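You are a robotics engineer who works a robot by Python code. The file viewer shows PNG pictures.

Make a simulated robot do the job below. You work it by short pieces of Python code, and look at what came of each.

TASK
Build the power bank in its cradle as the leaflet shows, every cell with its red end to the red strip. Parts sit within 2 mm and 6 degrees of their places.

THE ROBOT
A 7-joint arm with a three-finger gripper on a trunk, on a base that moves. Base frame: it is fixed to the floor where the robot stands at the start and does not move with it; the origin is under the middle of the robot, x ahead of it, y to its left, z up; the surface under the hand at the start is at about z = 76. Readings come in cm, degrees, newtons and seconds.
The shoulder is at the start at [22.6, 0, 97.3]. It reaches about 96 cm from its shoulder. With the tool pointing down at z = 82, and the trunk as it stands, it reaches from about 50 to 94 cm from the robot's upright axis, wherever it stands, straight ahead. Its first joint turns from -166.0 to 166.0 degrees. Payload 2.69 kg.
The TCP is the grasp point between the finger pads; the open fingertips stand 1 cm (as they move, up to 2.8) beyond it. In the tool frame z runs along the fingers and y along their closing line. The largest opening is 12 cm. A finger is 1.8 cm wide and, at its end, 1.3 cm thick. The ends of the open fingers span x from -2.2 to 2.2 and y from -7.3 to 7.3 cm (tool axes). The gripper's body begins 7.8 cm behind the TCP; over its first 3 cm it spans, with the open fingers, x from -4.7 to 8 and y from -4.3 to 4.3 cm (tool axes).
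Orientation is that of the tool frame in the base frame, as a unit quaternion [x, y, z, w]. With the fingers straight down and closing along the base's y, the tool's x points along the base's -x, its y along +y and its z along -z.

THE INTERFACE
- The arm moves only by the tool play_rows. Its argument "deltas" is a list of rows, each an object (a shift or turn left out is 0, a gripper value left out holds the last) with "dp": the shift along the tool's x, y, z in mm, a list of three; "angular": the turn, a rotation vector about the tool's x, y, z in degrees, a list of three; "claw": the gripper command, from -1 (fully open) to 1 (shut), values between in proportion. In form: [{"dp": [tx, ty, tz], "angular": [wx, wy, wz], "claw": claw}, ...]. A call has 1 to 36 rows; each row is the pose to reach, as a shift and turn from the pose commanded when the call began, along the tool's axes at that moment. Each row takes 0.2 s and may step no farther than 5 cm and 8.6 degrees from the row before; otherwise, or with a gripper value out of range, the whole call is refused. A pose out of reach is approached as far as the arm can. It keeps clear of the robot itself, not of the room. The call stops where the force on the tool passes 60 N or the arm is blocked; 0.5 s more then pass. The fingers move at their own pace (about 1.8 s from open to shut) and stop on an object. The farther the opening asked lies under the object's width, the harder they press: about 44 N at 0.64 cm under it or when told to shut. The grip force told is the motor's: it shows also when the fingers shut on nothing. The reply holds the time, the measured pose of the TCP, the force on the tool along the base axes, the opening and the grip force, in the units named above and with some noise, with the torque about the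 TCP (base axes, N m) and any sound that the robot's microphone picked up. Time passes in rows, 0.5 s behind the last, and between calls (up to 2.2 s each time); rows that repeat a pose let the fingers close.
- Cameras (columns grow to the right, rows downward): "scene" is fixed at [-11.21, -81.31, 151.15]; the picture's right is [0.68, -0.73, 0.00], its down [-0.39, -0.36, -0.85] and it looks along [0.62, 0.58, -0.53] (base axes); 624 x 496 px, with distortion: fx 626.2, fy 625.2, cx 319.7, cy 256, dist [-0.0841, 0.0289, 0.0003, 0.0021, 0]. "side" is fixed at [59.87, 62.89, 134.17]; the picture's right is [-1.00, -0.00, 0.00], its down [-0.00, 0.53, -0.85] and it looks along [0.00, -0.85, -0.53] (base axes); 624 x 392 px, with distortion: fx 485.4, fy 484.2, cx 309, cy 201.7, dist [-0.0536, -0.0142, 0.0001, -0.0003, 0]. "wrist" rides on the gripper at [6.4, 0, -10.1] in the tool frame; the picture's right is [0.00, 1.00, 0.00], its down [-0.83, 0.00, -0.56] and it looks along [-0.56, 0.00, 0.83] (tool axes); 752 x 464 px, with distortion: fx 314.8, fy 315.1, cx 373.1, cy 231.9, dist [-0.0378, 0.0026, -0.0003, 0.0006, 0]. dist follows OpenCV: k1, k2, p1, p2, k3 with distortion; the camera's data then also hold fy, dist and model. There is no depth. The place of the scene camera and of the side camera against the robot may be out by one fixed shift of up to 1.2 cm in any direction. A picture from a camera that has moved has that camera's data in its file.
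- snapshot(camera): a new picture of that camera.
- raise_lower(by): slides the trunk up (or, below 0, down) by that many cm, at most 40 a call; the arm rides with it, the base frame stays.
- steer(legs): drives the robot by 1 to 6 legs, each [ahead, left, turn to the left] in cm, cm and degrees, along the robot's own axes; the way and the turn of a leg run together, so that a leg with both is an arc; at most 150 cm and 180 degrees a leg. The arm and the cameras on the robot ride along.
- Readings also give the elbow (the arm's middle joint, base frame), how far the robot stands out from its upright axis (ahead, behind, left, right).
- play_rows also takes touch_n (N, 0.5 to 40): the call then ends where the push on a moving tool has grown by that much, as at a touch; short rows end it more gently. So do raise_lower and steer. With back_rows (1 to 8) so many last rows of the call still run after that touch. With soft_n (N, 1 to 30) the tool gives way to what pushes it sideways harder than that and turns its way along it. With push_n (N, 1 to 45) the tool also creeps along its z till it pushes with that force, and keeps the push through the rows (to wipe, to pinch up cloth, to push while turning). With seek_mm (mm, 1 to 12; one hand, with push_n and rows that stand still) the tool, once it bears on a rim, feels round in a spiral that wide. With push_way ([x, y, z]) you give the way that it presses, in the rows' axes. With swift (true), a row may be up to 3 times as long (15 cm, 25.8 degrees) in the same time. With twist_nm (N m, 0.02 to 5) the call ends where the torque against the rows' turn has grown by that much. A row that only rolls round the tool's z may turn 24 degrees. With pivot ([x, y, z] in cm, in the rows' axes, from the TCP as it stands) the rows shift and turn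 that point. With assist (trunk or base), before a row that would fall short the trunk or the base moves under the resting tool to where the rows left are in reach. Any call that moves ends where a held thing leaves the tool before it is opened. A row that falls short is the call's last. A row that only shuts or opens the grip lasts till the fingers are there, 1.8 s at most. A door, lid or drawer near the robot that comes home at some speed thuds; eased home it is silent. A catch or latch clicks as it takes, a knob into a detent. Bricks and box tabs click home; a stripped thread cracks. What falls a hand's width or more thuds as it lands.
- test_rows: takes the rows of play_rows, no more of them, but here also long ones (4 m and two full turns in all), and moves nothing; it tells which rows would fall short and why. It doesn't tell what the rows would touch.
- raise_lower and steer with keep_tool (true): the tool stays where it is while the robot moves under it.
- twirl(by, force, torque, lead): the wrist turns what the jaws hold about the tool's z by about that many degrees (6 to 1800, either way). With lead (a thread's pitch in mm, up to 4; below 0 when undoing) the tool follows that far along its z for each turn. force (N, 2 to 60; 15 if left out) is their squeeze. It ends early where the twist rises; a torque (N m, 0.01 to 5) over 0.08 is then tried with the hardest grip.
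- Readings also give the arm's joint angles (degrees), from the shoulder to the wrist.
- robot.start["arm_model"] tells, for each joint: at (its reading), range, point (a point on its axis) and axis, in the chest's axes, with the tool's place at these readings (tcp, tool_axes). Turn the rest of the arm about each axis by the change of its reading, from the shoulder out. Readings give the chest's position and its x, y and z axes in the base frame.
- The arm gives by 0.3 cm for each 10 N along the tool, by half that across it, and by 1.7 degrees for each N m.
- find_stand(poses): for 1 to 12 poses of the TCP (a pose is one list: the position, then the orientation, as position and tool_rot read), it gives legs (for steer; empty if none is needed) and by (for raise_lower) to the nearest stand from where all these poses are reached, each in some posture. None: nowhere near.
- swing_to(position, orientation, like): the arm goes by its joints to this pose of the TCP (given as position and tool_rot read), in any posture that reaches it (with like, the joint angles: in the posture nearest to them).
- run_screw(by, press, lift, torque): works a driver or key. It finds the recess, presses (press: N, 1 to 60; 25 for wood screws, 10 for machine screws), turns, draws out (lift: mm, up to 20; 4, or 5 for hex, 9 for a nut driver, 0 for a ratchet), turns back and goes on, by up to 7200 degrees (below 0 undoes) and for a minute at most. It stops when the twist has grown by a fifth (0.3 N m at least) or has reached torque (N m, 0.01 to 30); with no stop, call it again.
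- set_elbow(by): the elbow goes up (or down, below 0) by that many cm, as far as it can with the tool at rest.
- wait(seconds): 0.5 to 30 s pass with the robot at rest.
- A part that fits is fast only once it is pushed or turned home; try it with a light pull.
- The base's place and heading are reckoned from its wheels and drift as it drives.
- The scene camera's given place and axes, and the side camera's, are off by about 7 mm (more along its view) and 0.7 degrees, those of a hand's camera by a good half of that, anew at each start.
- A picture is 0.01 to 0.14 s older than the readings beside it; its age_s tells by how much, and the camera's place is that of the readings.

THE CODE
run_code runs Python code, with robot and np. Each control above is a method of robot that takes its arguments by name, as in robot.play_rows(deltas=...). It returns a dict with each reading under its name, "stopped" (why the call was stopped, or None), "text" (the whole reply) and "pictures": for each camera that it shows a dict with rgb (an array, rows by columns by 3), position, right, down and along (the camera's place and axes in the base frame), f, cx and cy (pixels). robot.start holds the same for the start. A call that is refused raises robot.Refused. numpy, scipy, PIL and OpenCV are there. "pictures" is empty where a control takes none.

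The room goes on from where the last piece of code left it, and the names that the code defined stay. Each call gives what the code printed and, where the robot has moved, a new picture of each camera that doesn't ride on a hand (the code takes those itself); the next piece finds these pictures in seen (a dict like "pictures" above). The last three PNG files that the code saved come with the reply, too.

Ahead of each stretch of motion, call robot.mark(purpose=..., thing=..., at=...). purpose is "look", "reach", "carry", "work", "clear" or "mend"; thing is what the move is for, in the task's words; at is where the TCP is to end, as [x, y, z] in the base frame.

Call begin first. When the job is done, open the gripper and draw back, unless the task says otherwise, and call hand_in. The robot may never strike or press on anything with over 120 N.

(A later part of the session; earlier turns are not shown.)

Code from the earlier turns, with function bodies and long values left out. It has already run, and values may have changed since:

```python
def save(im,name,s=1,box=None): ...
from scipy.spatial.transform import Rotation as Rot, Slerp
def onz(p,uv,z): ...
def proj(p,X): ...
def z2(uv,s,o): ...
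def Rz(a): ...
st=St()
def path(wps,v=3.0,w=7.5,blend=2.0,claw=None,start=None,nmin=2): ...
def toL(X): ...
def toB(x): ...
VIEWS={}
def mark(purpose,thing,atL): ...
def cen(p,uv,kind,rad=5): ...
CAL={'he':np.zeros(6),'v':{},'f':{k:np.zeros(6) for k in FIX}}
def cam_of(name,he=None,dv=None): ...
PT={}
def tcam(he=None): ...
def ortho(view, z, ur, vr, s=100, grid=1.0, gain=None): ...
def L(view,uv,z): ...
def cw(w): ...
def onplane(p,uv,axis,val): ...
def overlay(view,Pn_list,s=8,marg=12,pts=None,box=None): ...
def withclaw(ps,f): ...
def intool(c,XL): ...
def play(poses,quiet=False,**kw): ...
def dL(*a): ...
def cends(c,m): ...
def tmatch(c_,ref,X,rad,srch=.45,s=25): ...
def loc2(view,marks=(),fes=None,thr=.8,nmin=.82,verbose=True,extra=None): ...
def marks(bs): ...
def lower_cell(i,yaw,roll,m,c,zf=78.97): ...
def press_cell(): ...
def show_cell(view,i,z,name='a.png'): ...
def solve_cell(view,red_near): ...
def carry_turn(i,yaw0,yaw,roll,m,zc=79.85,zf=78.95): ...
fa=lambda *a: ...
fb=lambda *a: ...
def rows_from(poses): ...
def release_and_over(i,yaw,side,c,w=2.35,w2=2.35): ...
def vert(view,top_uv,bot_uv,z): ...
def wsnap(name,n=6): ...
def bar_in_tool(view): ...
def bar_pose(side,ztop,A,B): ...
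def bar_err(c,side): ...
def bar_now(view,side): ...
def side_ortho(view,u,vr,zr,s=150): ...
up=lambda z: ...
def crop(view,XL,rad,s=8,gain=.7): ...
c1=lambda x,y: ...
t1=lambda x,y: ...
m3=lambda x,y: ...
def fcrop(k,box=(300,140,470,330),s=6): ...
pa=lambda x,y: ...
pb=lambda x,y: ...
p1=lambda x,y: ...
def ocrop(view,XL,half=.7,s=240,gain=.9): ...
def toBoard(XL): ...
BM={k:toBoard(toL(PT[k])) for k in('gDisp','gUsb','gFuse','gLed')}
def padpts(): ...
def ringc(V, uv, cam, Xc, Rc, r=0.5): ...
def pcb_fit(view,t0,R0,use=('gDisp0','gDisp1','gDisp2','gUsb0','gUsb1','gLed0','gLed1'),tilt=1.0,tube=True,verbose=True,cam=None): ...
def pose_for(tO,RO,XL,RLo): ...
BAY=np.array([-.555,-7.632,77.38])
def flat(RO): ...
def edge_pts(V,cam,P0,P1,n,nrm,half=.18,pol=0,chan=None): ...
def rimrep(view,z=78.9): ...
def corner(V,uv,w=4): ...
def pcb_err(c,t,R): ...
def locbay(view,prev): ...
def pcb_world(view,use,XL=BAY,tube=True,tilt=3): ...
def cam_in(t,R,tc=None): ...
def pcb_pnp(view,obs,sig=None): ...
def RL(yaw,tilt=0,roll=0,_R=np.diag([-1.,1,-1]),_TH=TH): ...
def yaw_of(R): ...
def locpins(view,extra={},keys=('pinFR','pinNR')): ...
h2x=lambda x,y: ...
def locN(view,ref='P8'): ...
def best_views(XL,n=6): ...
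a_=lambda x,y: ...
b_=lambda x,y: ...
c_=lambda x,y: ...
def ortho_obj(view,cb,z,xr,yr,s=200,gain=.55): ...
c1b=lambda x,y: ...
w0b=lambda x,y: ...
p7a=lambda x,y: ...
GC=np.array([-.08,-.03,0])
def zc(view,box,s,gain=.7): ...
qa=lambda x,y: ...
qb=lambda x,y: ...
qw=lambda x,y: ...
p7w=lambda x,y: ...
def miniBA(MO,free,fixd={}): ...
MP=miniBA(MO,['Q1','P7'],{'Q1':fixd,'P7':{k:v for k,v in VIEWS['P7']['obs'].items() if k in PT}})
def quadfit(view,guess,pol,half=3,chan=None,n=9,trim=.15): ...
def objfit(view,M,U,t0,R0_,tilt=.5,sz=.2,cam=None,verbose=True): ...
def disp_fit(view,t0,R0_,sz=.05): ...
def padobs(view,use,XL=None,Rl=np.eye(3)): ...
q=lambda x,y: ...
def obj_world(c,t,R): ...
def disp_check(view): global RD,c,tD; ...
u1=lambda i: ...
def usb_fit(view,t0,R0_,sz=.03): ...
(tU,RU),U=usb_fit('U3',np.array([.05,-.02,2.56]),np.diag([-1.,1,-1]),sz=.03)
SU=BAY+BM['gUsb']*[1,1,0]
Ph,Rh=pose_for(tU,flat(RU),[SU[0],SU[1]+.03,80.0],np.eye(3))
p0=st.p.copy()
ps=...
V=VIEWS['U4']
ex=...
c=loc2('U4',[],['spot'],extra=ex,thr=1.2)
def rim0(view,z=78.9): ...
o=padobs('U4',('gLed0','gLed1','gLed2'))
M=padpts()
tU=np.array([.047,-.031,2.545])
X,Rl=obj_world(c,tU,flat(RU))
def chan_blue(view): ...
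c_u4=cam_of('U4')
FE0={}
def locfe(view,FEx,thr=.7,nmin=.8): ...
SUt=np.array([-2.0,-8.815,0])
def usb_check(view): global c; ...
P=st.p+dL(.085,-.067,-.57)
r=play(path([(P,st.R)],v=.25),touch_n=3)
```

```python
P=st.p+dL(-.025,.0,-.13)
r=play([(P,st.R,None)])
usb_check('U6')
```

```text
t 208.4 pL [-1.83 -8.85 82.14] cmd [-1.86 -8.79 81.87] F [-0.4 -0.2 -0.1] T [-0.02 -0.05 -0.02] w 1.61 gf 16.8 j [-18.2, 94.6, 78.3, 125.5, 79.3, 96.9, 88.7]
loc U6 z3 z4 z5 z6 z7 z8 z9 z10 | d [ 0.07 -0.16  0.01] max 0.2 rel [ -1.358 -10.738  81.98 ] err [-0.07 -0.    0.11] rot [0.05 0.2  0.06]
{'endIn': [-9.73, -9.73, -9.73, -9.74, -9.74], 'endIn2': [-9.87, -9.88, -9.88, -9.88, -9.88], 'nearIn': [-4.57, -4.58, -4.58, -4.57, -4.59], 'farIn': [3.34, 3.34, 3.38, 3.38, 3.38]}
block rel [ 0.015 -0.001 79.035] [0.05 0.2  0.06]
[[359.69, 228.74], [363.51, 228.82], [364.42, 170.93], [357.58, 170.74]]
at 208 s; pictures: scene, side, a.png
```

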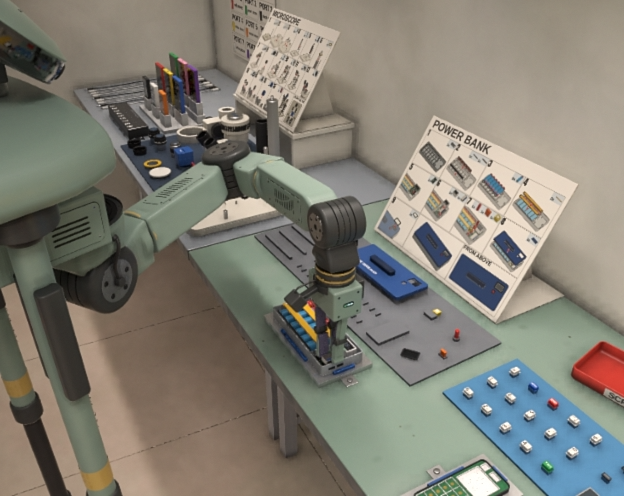

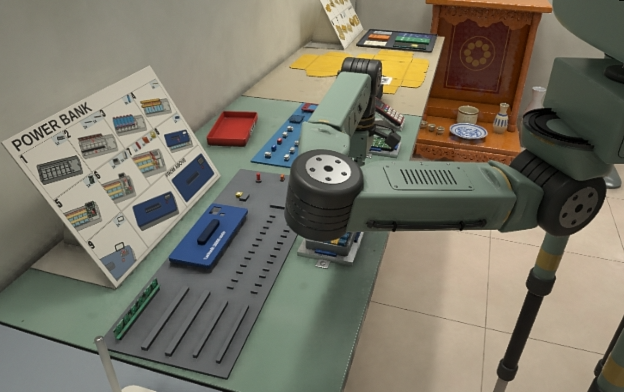

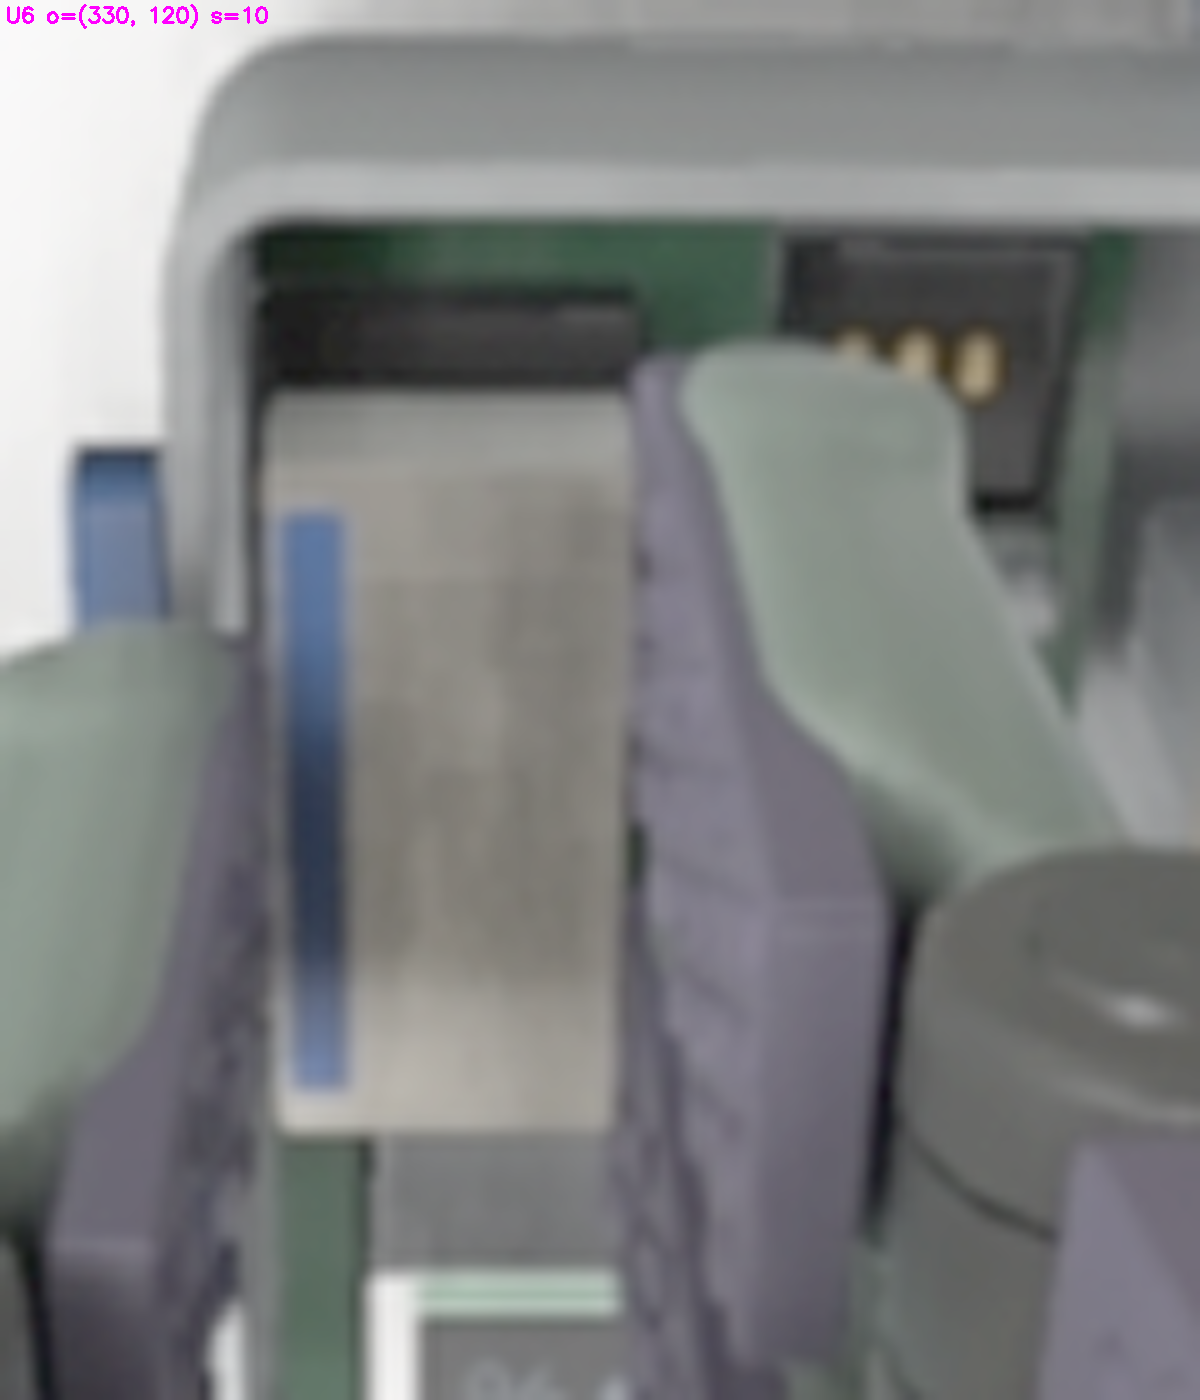

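```python
mark('clear','USB block',toL(st.p))
r=play([(st.p,st.R,cw(2.2))])
wsnap('U7'); c=locfe('U7',FE0)
box=lambda ce,hx,hy,z:toB(np.array([[ce[0]+a*hx,ce[1]+b*hy,z] for a in(-1,1) for b in(-1,1)]))
save(overlay('U7',[box(SUt,1.7,.8,78.25)],s=10,box=(330,120,450,260)),'a.png'); save(zc('U7',(330,120,450,260),10,.5),'b.png')
```

```text
t 209.2 pL [-1.84 -8.85 82.14] cmd [-1.86 -8.79 81.87] F [-0.5  0.3  0.6] T [-0.01 -0.    0.  ] w 2.15 gf 0.0 j [-18.2, 94.6, 78.3, 125.6, 79.3, 96.9, 88.7]
   > mean force: [0.0, 0.07, 0.29]
loc U7 z3 z5 z6 z7 z8 z9 z10 | d [ 0.07 -0.16  0.  ] max 0.3 rel [ -1.37  -10.74   81.978] err [-0.08 -0.    0.11] rot [0.03 0.19 0.05]
at 209 s; pictures: scene, side, a.png, b.png
```

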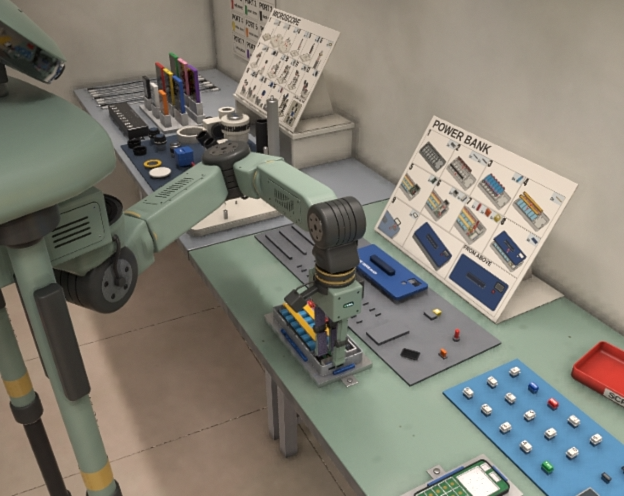

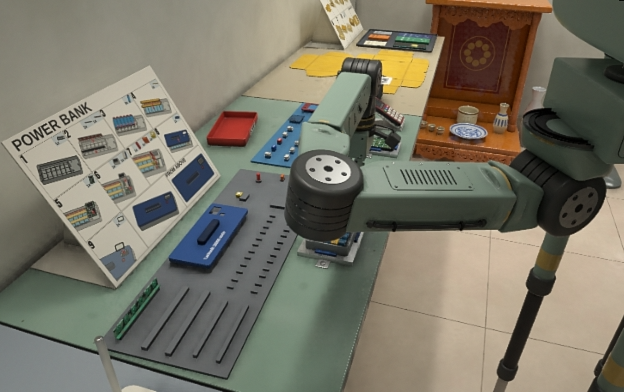

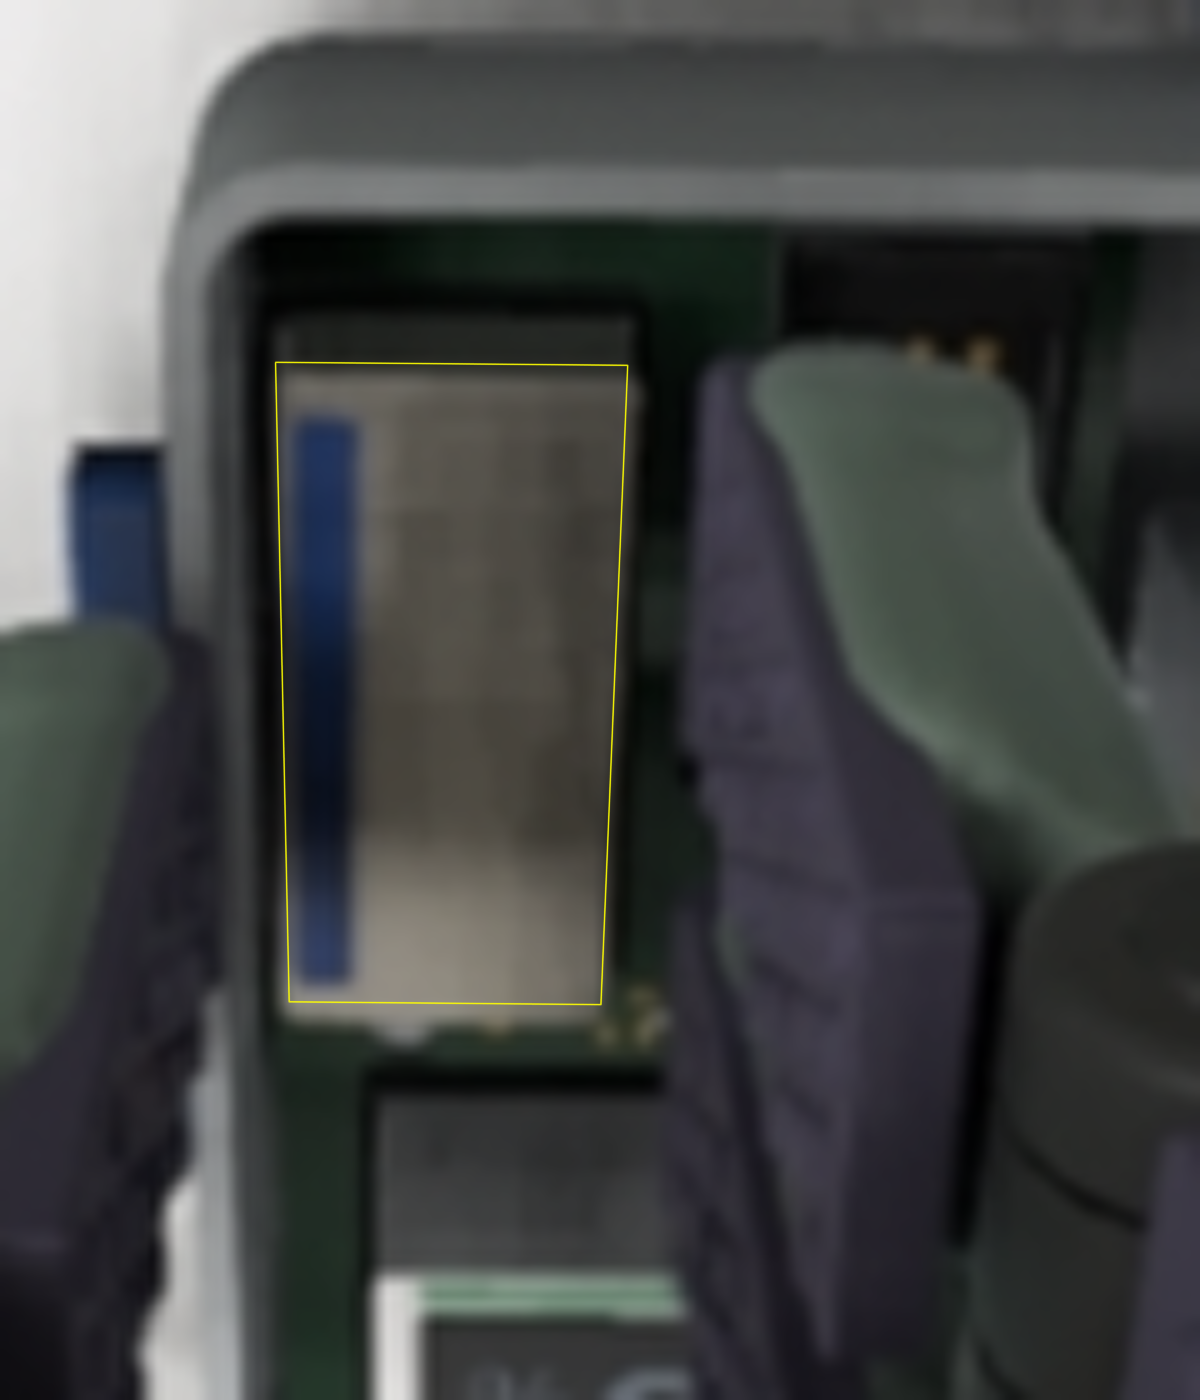

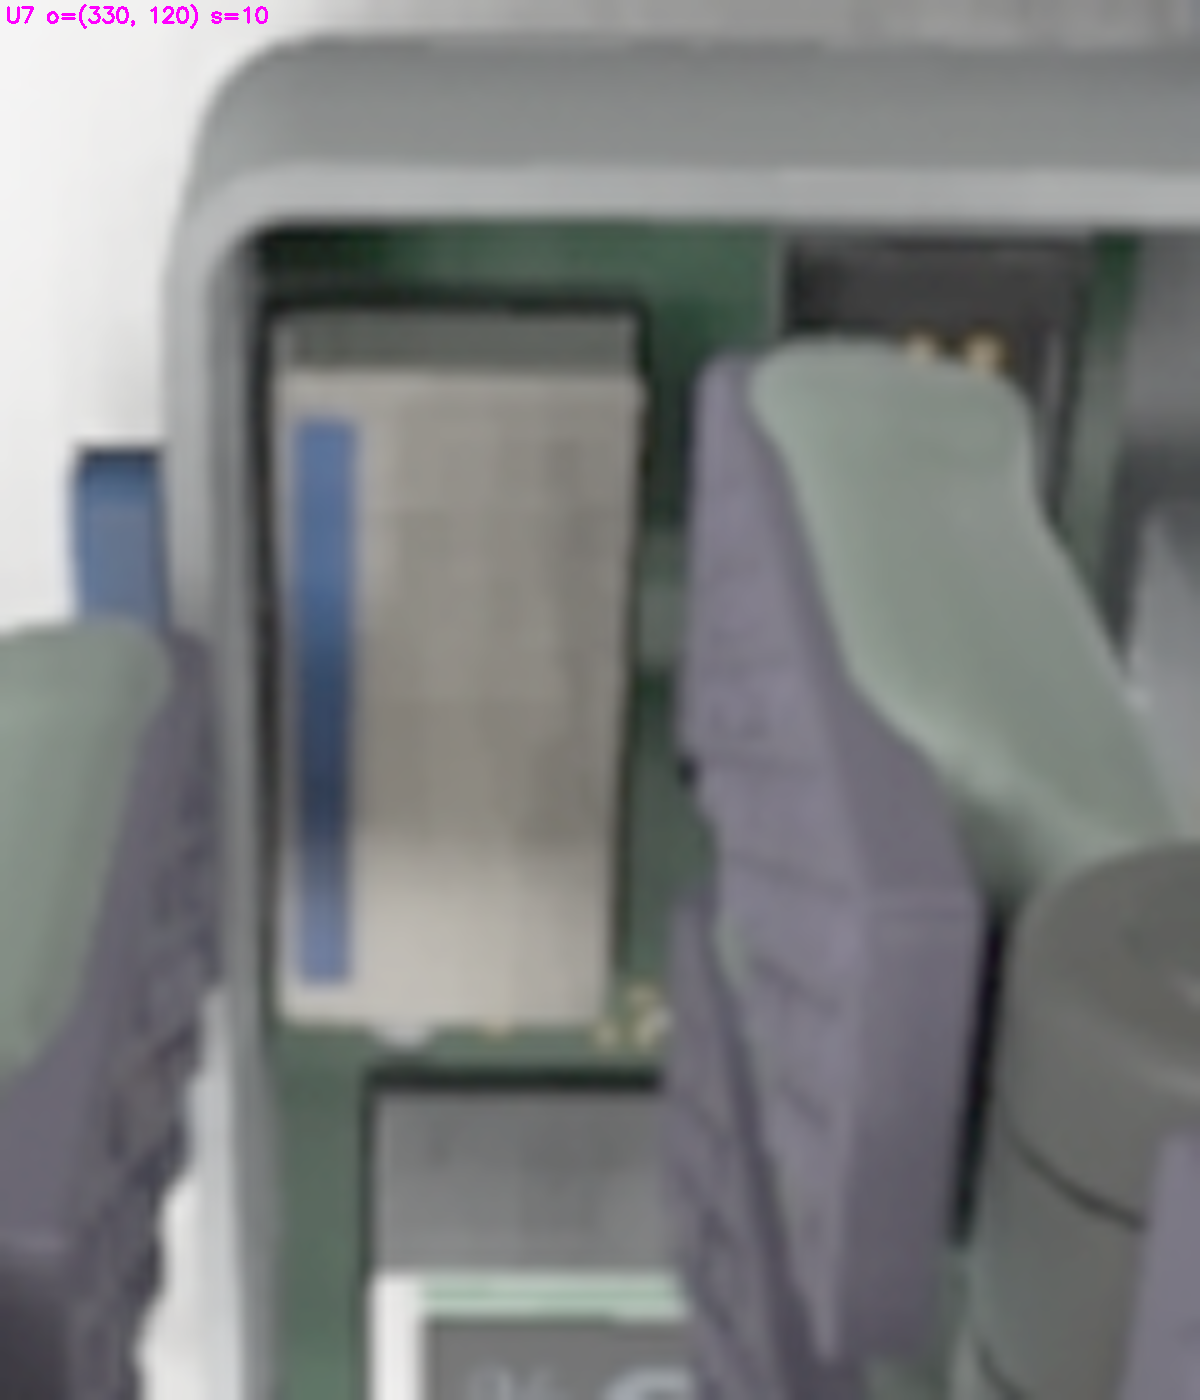

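```python
p0=st.p.copy(); Rp_=RL(0,0,-3)
sh=(st.R-Rp_)@np.array([0,0,2.85])
Pp=p0+dL(-.05,.5,0)+sh
mark('work','USB block',toL(np.r_[Pp[:2],80.7]))
r=play([(p0+dL(0,.15,.1),st.R,cw(1.2)),(Pp+[0,0,.1],RL(0,0,-1.5),1.0),(Pp+[0,0,.0],Rp_,1.0),(np.r_[Pp[:2],81.5],Rp_,1.0)])
wsnap('U8'); c=locfe('U8',FE0); print('thumb back',toL(c['tp']+c['tR']@np.array([0,-1.36,2.6])).round(2))
r=play(path([(np.r_[Pp[:2],80.66],Rp_)],v=.25),touch_n=14)
wsnap('U9'); c=locfe('U9',FE0)
save(overlay('U9',[box(SUt,1.7,.8,78.27)],s=10,box=(320,120,450,260)),'a.png')
```

```text
t 210.3 pL [-1.78 -8.2  81.64] cmd [-1.91 -8.43 81.5 ] F [-0.1 -0.  -0.3] T [-0.02 -0.01 -0.01] w 0.0 gf 35.6 j [-17.1, 95.6, 79.6, 125.3, 79.4, 98.1, 88.1]
loc U8 z1 z2 z3 z4 z5 z6 z7 z8 z9 z10 | d [ 0.1  -0.08  0.03] max 0.3 rel [ -1.41  -10.346  81.553] err [-0.07  0.04  0.05] rot [-0.13 -0.03 -0.11]
thumb back [-1.98 -9.62 78.89]
t 211.5 pL [-1.75 -8.33 81.21] cmd [-1.91 -8.43 80.66] F [-0.5  1.3  9.4] T [-0.05 -0.01 -0.01] w 0.0 gf 36.1 j [-17.2, 95.3, 80.2, 125.5, 80.0, 97.7, 88.1]
   > heard: snap
loc U9 z1 z2 z3 z4 z5 z7 z8 z9 z10 | d [ 0.06 -0.06 -0.09] max 0.5 rel [ -1.405 -10.361  81.144] err [-0.07  0.02  0.48] rot [-0.25 -0.16 -0.1 ]
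at 212 s; pictures: scene, side, a.png
```

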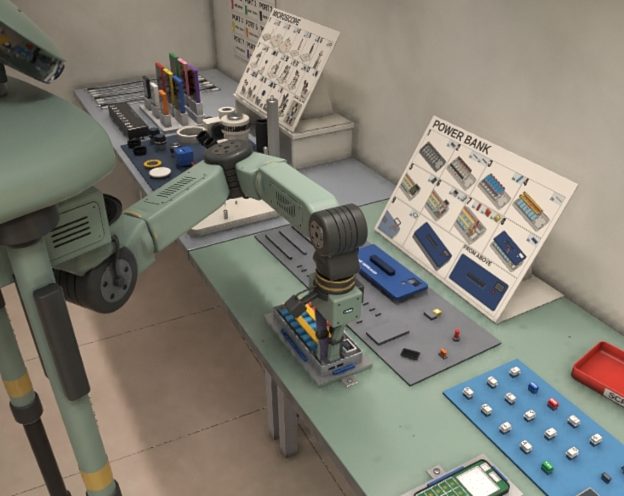

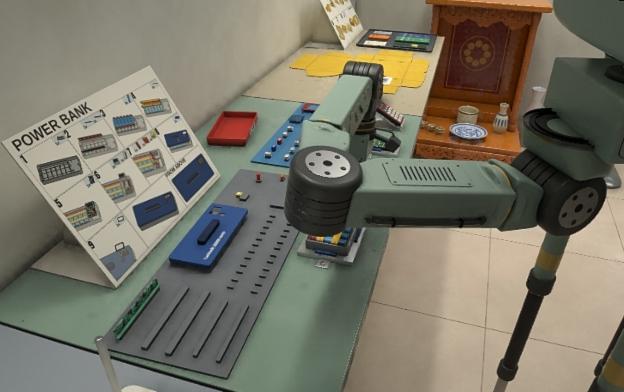

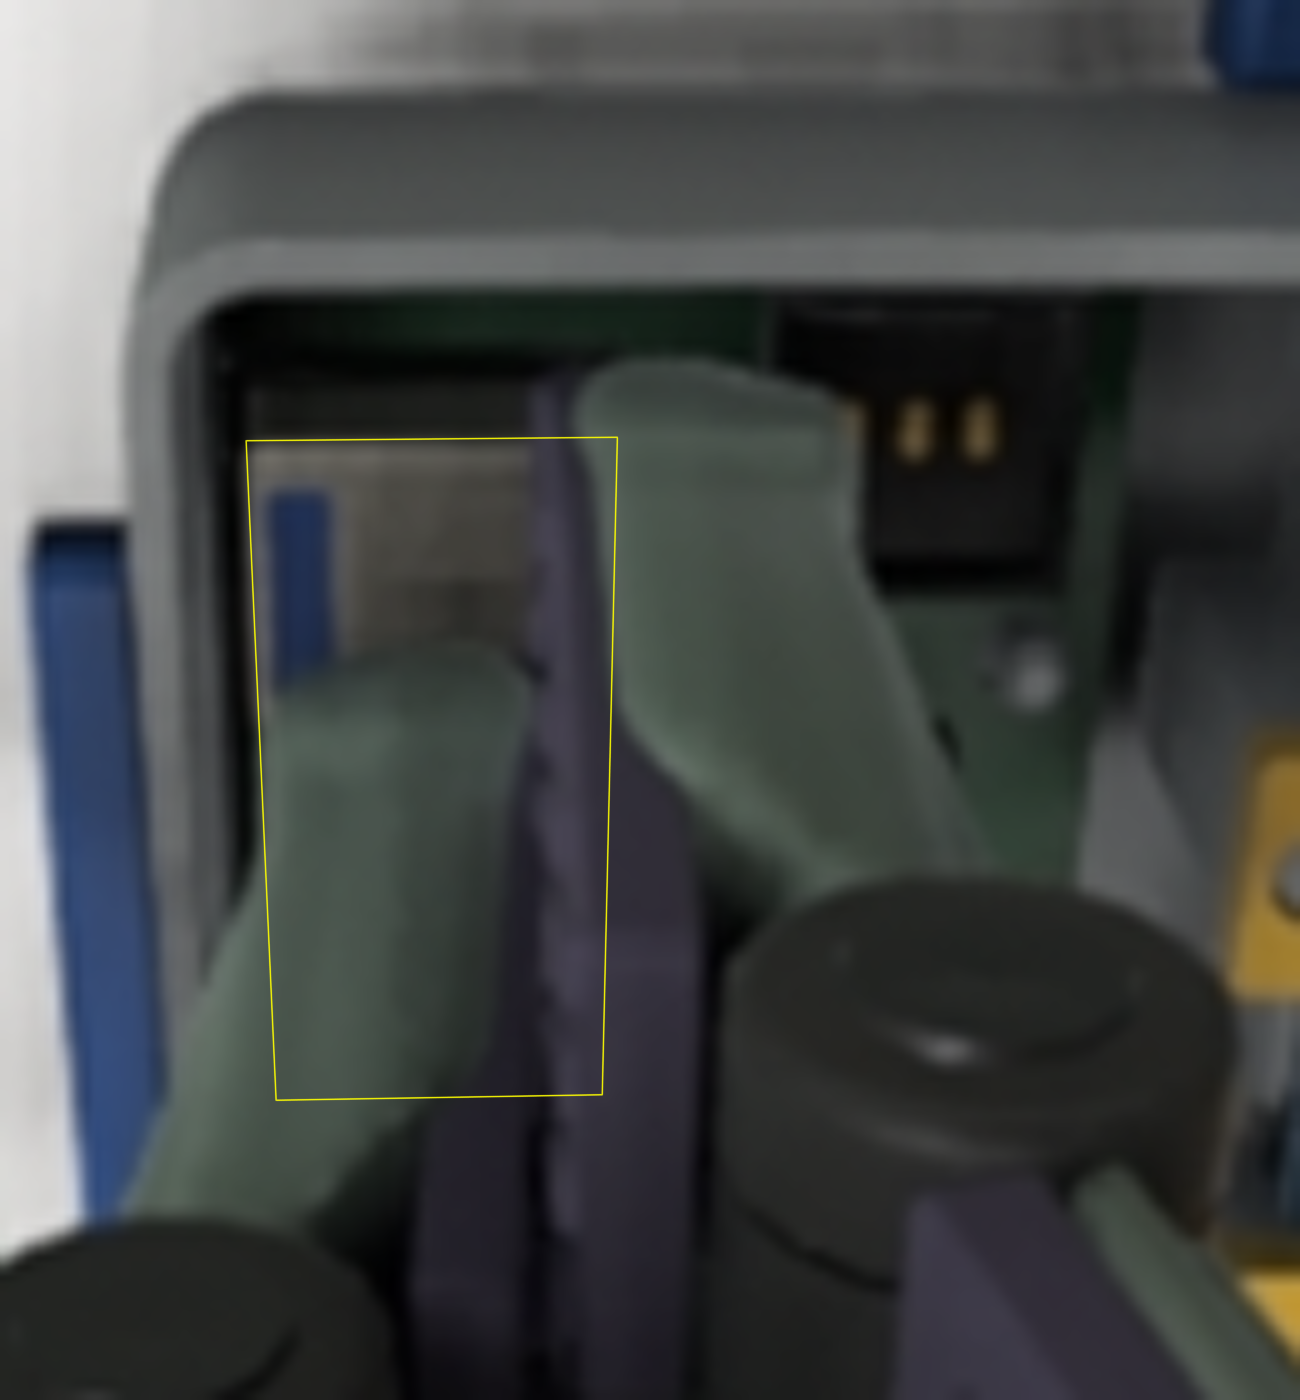

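```python
print('riser',L(*qa(583,578),76.86).round(2),L(*a_(672,558),76.86).round(2),L(*qa(972,278),76.86).round(2),L(*qa(1133,512),76.86).round(2))
LEDc=np.mean([MP[k] for k in('lFR','lNR','lNL','lFL')],0); d1=(MP['lFR']-MP['lNR'])+(MP['lFL']-MP['lNL']); d2=(MP['lFL']-MP['lFR'])+(MP['lNL']-MP['lNR'])
ly=(np.degrees(np.arctan2(d1[1],d1[0]))+np.degrees(np.arctan2(-d2[0],d2[1])))/2; print(LEDc,ly)
for n,X in dict(FL=L(*qa(583,578),76.86),NL=L(*a_(672,558),76.86),FR=L(*qa(972,278),76.86),NR=L(*qa(1133,512),76.86)).items(): print(n,(Rz(-ly)@(X-LEDc)).round(2))
p0=st.p.copy()
mark('clear','USB block',toL(p0)+[0,0,1.6])
r=play([(np.r_[p0[:2],z],st.R,None) for z in(80.82,80.93,81.02,81.1,81.3)])
Rg=RL(ly); Ph=toB(LEDc+[0,0,3.75])-Rg@(GC+[.37,-.8,0]); print(toL(Ph))
p0=st.p.copy()
ps=path([(p0+dL(0,.15,2.3),RL(0)),(p0+dL(4,.8,2.8),RL(0)),(Ph+dL(-3,-.4,1.9),Rg),(Ph,Rg)],v=2.6,blend=.7)
ps=withclaw(ps,lambda i,p:1.0 if p[0]<3 else cw(3.2))
print([toL(a[0]).round(1) for a in ps[:4]],len(ps))
mark('reach','LED',toL(Ph)-[0,0,1.2])
r=play(ps)
wsnap('X1'); c=cam_of('X1'); save(VIEWS['X1']['rgb'],'w.png',2); save(zc('X1',(290,110,470,250),8),'a.png')
```

```text
riser [23.04 -3.56 76.86] [21.58 -3.64 76.86] [23.16 -5.93 76.86] [21.7  -6.03 76.86]
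[23.73  -5.037 77.101] 3.642871646626455
FL [-0.59  1.52 -0.24]
NL [-2.06  1.53 -0.24]
FR [-0.62 -0.85 -0.24]
NR [-2.09 -0.86 -0.24]
t 212.9 pL [-1.8  -8.29 81.49] cmd [-1.91 -8.43 81.3 ] F [-0.1  0.5 -0.2] T [-0.    0.01  0.03] w 0.0 gf 35.6 j [-17.2, 95.5, 79.9, 125.3, 79.6, 97.9, 88.1]
[23.967 -4.191 80.851]
[array([-1.9, -8.4, 82.1]), array([-1.1, -8.1, 83.7]), array([ 1.4, -7.7, 84. ]), array([ 3.9, -7.3, 84. ])] 13
t 216.0 pL [23.93 -3.98 81.  ] cmd [23.97 -4.19 80.85] F [0.1 0.  0.8] T [-0.03 -0.01 -0.01] w 3.22 gf 0.1 j [-8.0, 94.8, 85.3, 74.8, 86.5, 95.9, 126.2]
at 216 s; pictures: scene, side, w.png, a.png
```

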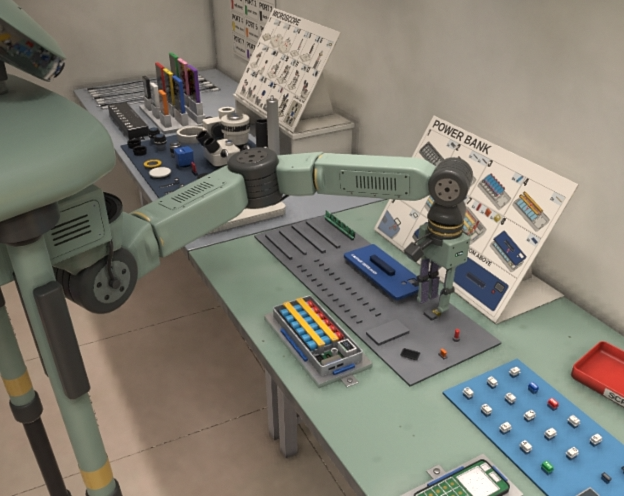

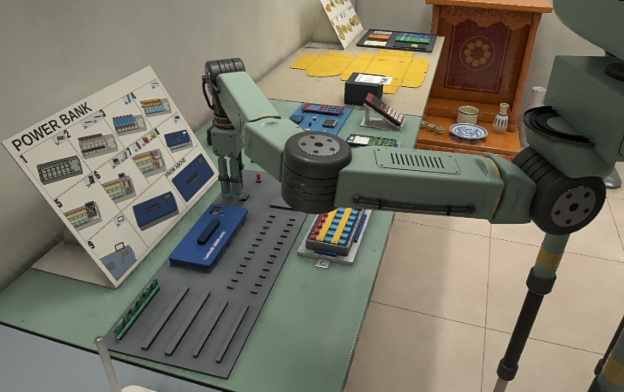

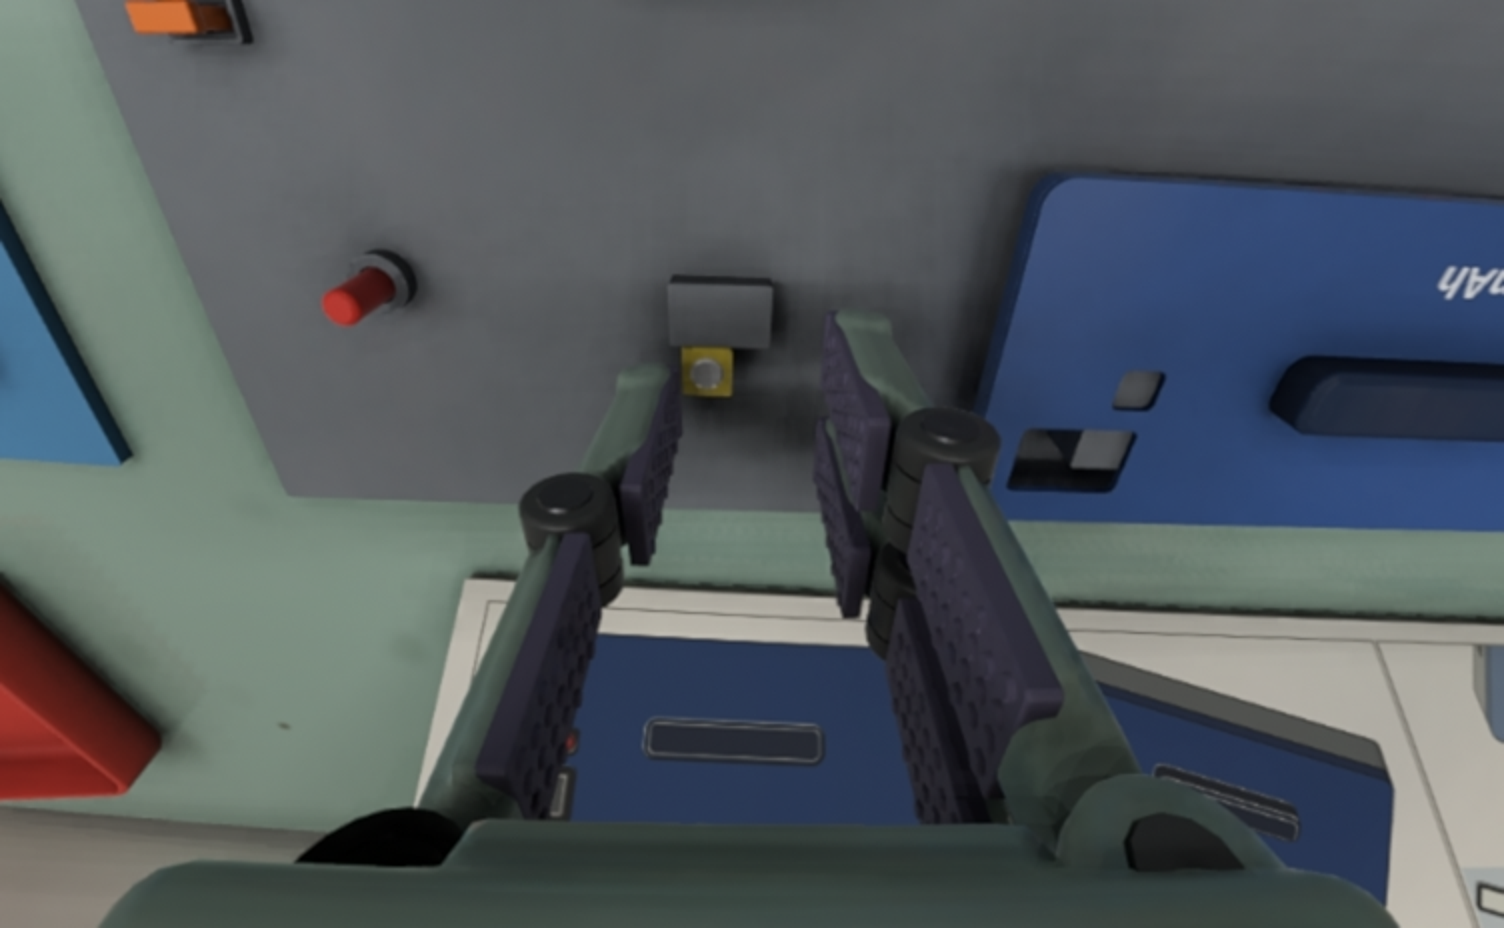

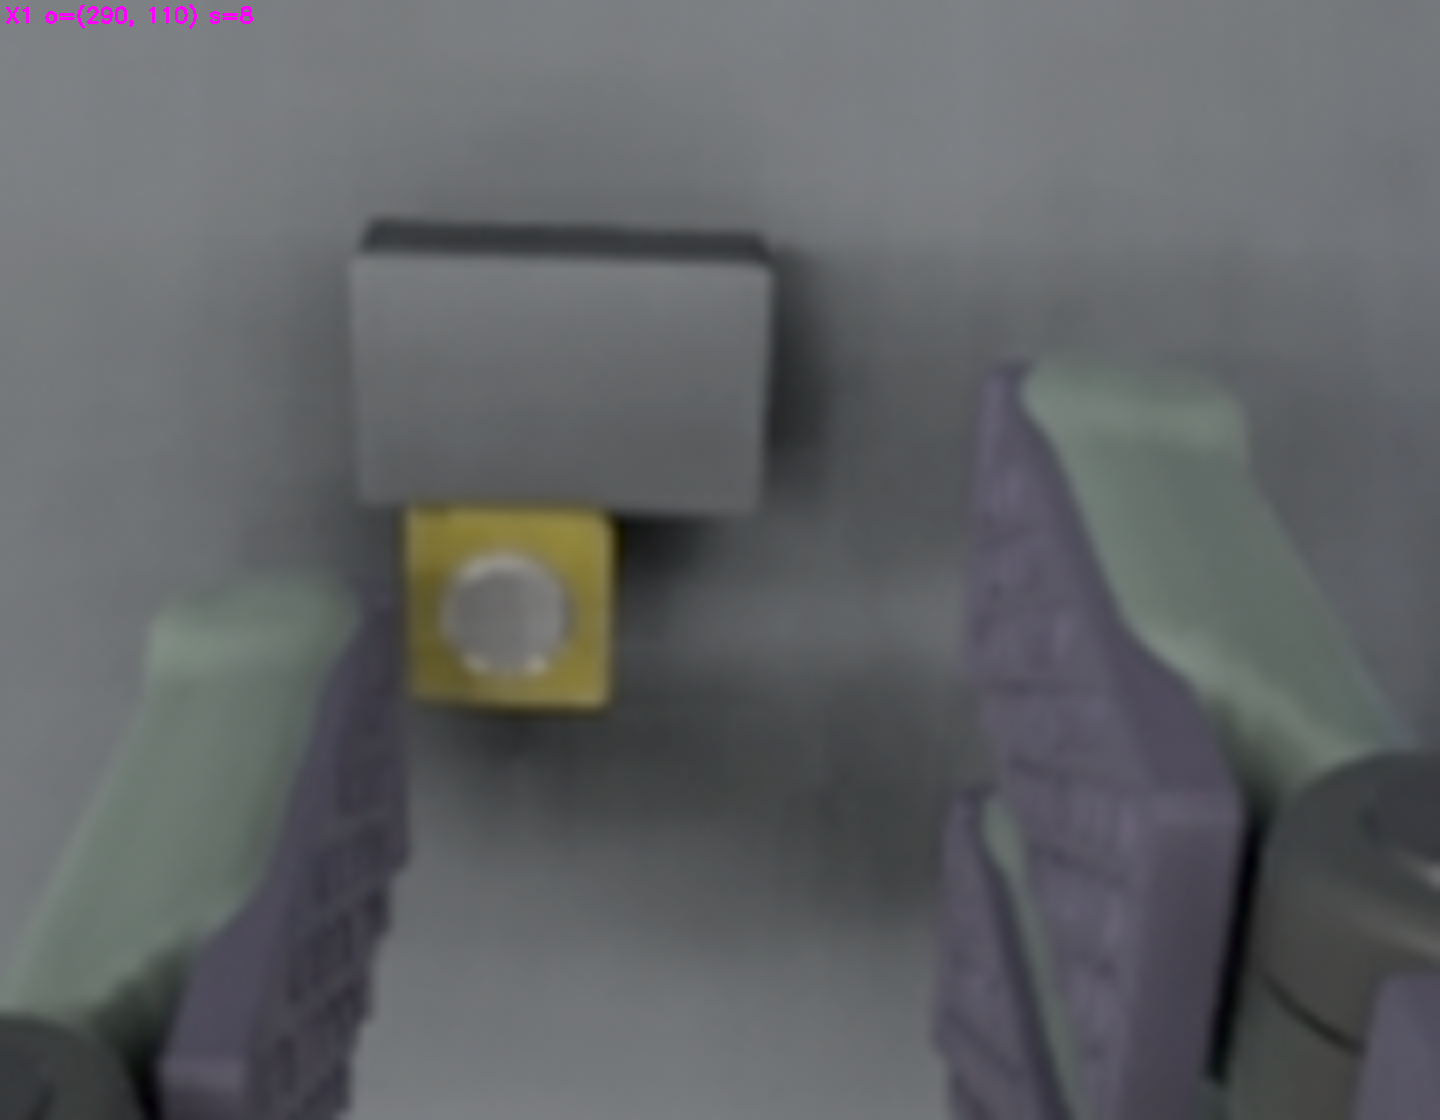

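```python
q=lambda x,y:z2((x,y),8,(290,110)); V=VIEWS['X1']
def chan_y(view): im=VIEWS[view]['rgb'].astype(float); return (im[...,0]+im[...,1])/2-im[...,2]
Q=quadfit('X1',[q(404,508),q(617,512),q(610,709),q(410,702)],-1,2,chan=chan_y('X1'))
PT['m_rFL']=toB([23.04,-3.56,76.86]); PT['m_rNL']=toB([21.58,-3.64,76.86])
ex={'m_lNR':Q[0],'m_lNL':Q[1],'m_lFL':Q[2],'m_lFR':Q[3],'m_rNR':q(350,255),'m_rNL':q(773,265),'m_rFL':q(760,517),'m_rFR':q(360,503),'m_btn':h2x(340,307),'m_fFL':h2x(196,35),'m_fFR':h2x(133,33)}
c=loc2('X1',[],['spot'],extra=ex,thr=1.2)
for k,uv in ex.items(): print(k,(proj(c,PT[k])-uv).round(1),end='; ')
print()
zt=intool(c,LEDc)[2]; Xs=np.array([onplane(tcam(),uv,2,zt) for uv in Q]); print(Xs.round(3),Xs.mean(0).round(3))
print([onplane(tcam(),q(*p),2,zt+.24).round(2) for p in((350,255),(773,265),(760,517),(360,503))])
print('thumb shell top',onplane(tcam(),q(290,575),2,2.8).round(2),onplane(tcam(),q(290,575),2,2.5).round(2))
```

```text
loc X1 m_lNR m_lNL m_lFL m_lFR m_rNR m_rNL m_rFR m_fFR | d [ 0.07 -0.14 -0.09] max 0.9 rel [24.444 -5.929 80.9  ] err [-0.09  0.21  0.05] rot [ 0.16  0.06 -0.  ]
m_lNR [-0.5  0.8]; m_lNL [-0.4  0.9]; m_lFL [ 0.7 -0.4]; m_lFR [-0.2  0.1]; m_rNR [ 0.  -0.3]; m_rNL [-0.3 -0. ]; m_rFL [ 0.1 -1.5]; m_rFR [ 0.4 -0.3]; m_btn [-1.5  0.2]; m_fFL [-0.5 -1.9]; m_fFR [ 0.2 -0.2]; 
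[[ 0.873 -1.646  3.796]
 [ 0.868 -0.419  3.796]
 [-0.441 -0.475  3.796]
 [-0.402 -1.664  3.796]] [ 0.225 -1.051  3.796]
[array([ 2.3 , -1.91,  4.04]), array([2.26, 0.48, 4.04]), array([0.73, 0.46, 4.04]), array([ 0.79, -1.94,  4.04])]
thumb shell top [ 0.89 -2.19  2.8 ] [ 1.03 -2.14  2.5 ]
at 216 s; pictures: none, as the robot has not moved
```

```python
P=st.p+st.R@np.array([-.15,-.12,1.25]); Pm=st.p+st.R@np.array([-.15,-.12,.3])
r=play([(Pm,st.R,cw(3.55))]+withclaw(path([(P,st.R)],v=.45,start=(Pm,st.R)),lambda i,p:cw(3.55)),touch_n=3)
wsnap('X2')
LEDM=np.array([[.6,-.6,0],[.6,.6,0],[-.6,.6,0],[-.6,-.6,0]])
def led_quad(view,t0,R0_):
    U=quadfit(view,proj(tcam(),t0+LEDM@R0_.T),-1,4,chan=chan_y(view),trim=.2); U=quadfit(view,U,-1,1.5,chan=chan_y(view),trim=.2)
    Xs=np.array([onplane(tcam(),uv,2,t0[2]) for uv in U]); print(Xs.round(3).tolist(),Xs.mean(0).round(3)); return U,Xs
RF=np.diag([-1.,1,-1])
U,Xs=led_quad('X2',np.array([.34,-.93,2.55]),RF)
save(zc('X2',(290,110,470,250),8),'a.png')
```

```text
t 217.4 pL [24.15 -4.28 79.79] cmd [24.12 -4.3  79.6 ] F [ 0.1 -1.  -0.1] T [-0.01 -0.    0.  ] w 3.61 gf 0.0 j [-7.8, 93.9, 86.1, 74.6, 87.3, 94.9, 126.2]
[[-0.223, -1.49, 2.55], [-0.208, -0.302, 2.55], [1.051, -0.252, 2.55], [1.083, -1.511, 2.55]] [ 0.426 -0.889  2.55 ]
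at 217 s; pictures: scene, side, a.png
```

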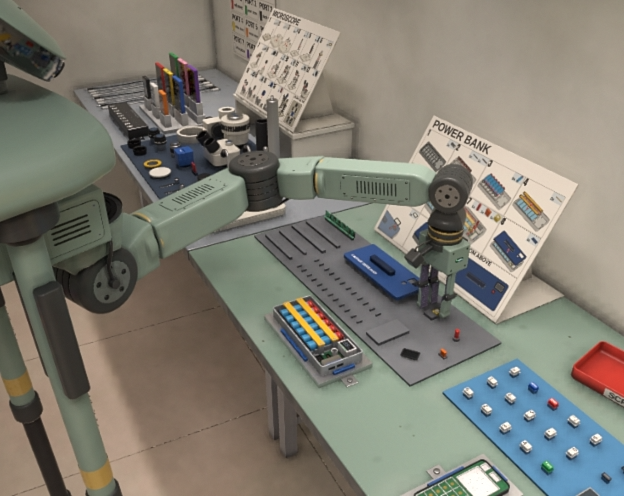

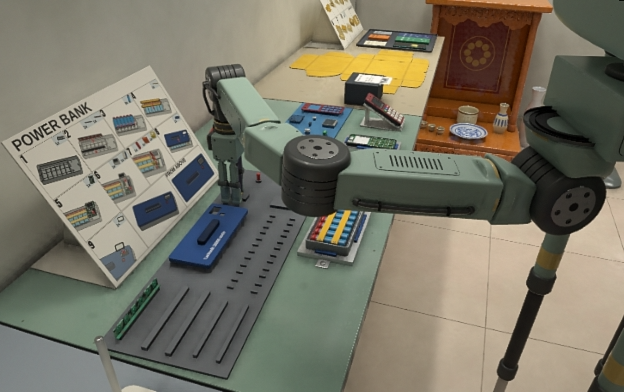

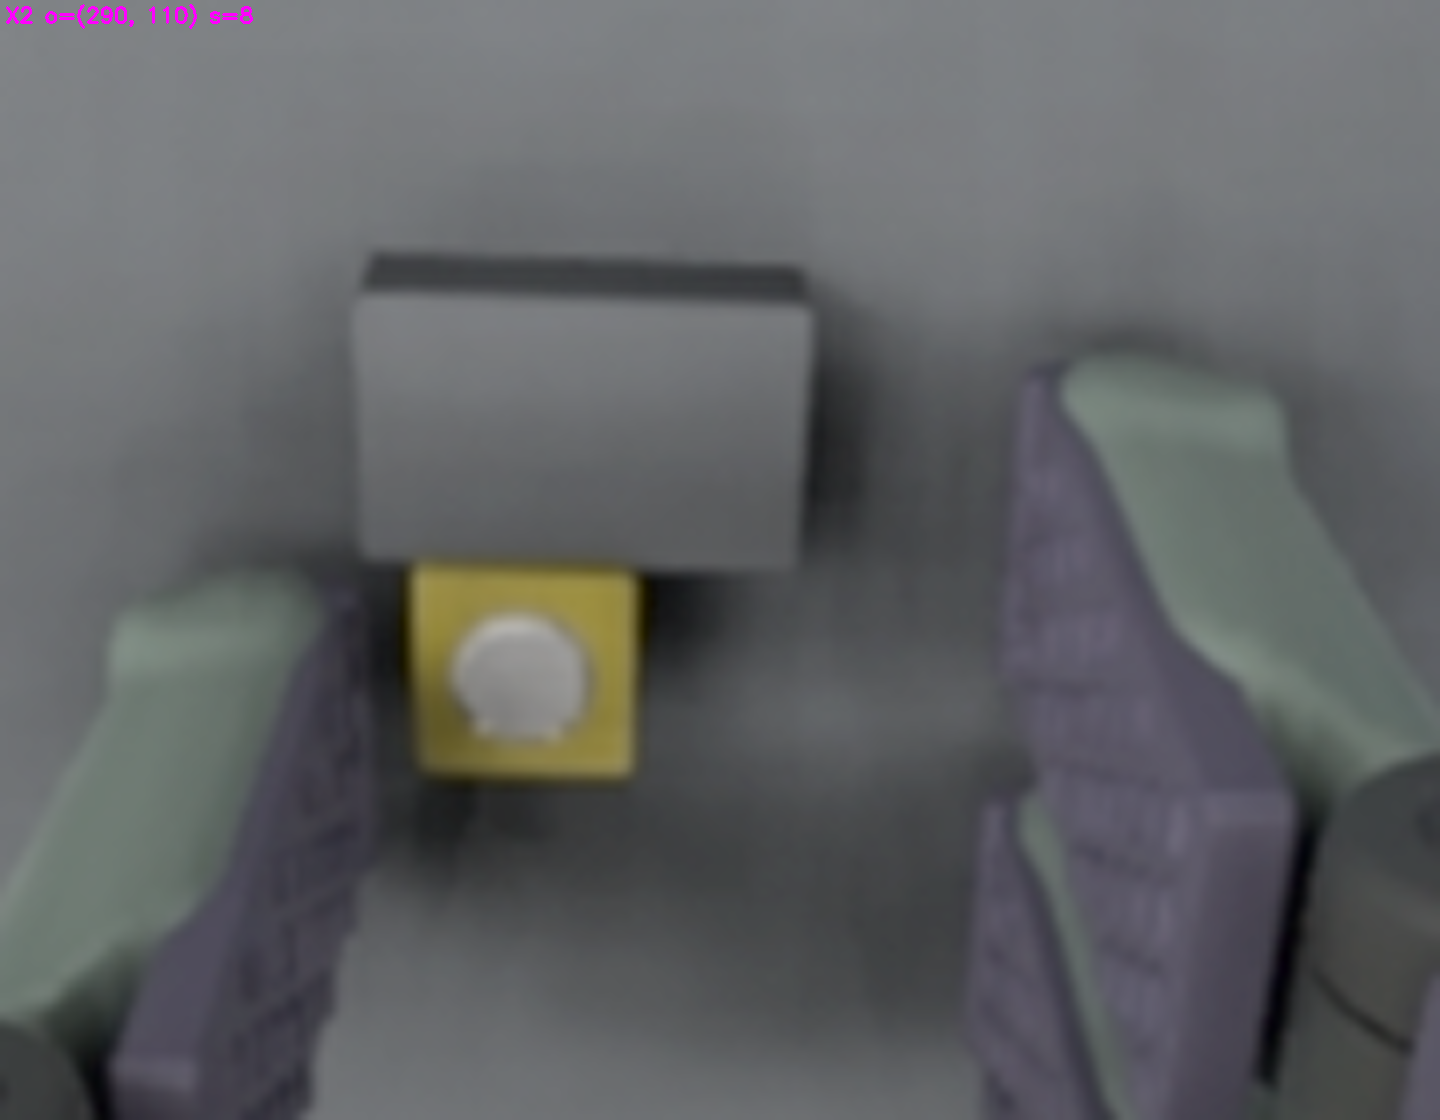

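```python
P=st.p+st.R@np.array([0,.08,0])
r=play([(P,st.R,cw(w)) for w in(3.0,2.5,2.0,1.5,.88)])
wsnap('X3'); U,Xs=led_quad('X3',np.array([.39,-.03,2.55]),RF)
save(zc('X3',(310,120,450,250),10),'a.png')
```

```text
t 219.8 pL [24.08 -4.13 79.74] cmd [24.12 -4.22 79.6 ] F [0.  0.5 0. ] T [0. 0. 0.] w 1.18 gf 17.9 j [-7.8, 94.0, 86.1, 74.7, 87.3, 95.0, 126.3]
   > mean force: [-0.22, 0.29, 0.2]
[[-0.308, -0.616, 2.55], [-0.32, 0.612, 2.55], [1.004, 0.548, 2.55], [1.003, -0.618, 2.55]] [ 0.345 -0.018  2.55 ]
at 220 s; pictures: scene, side, a.png
```

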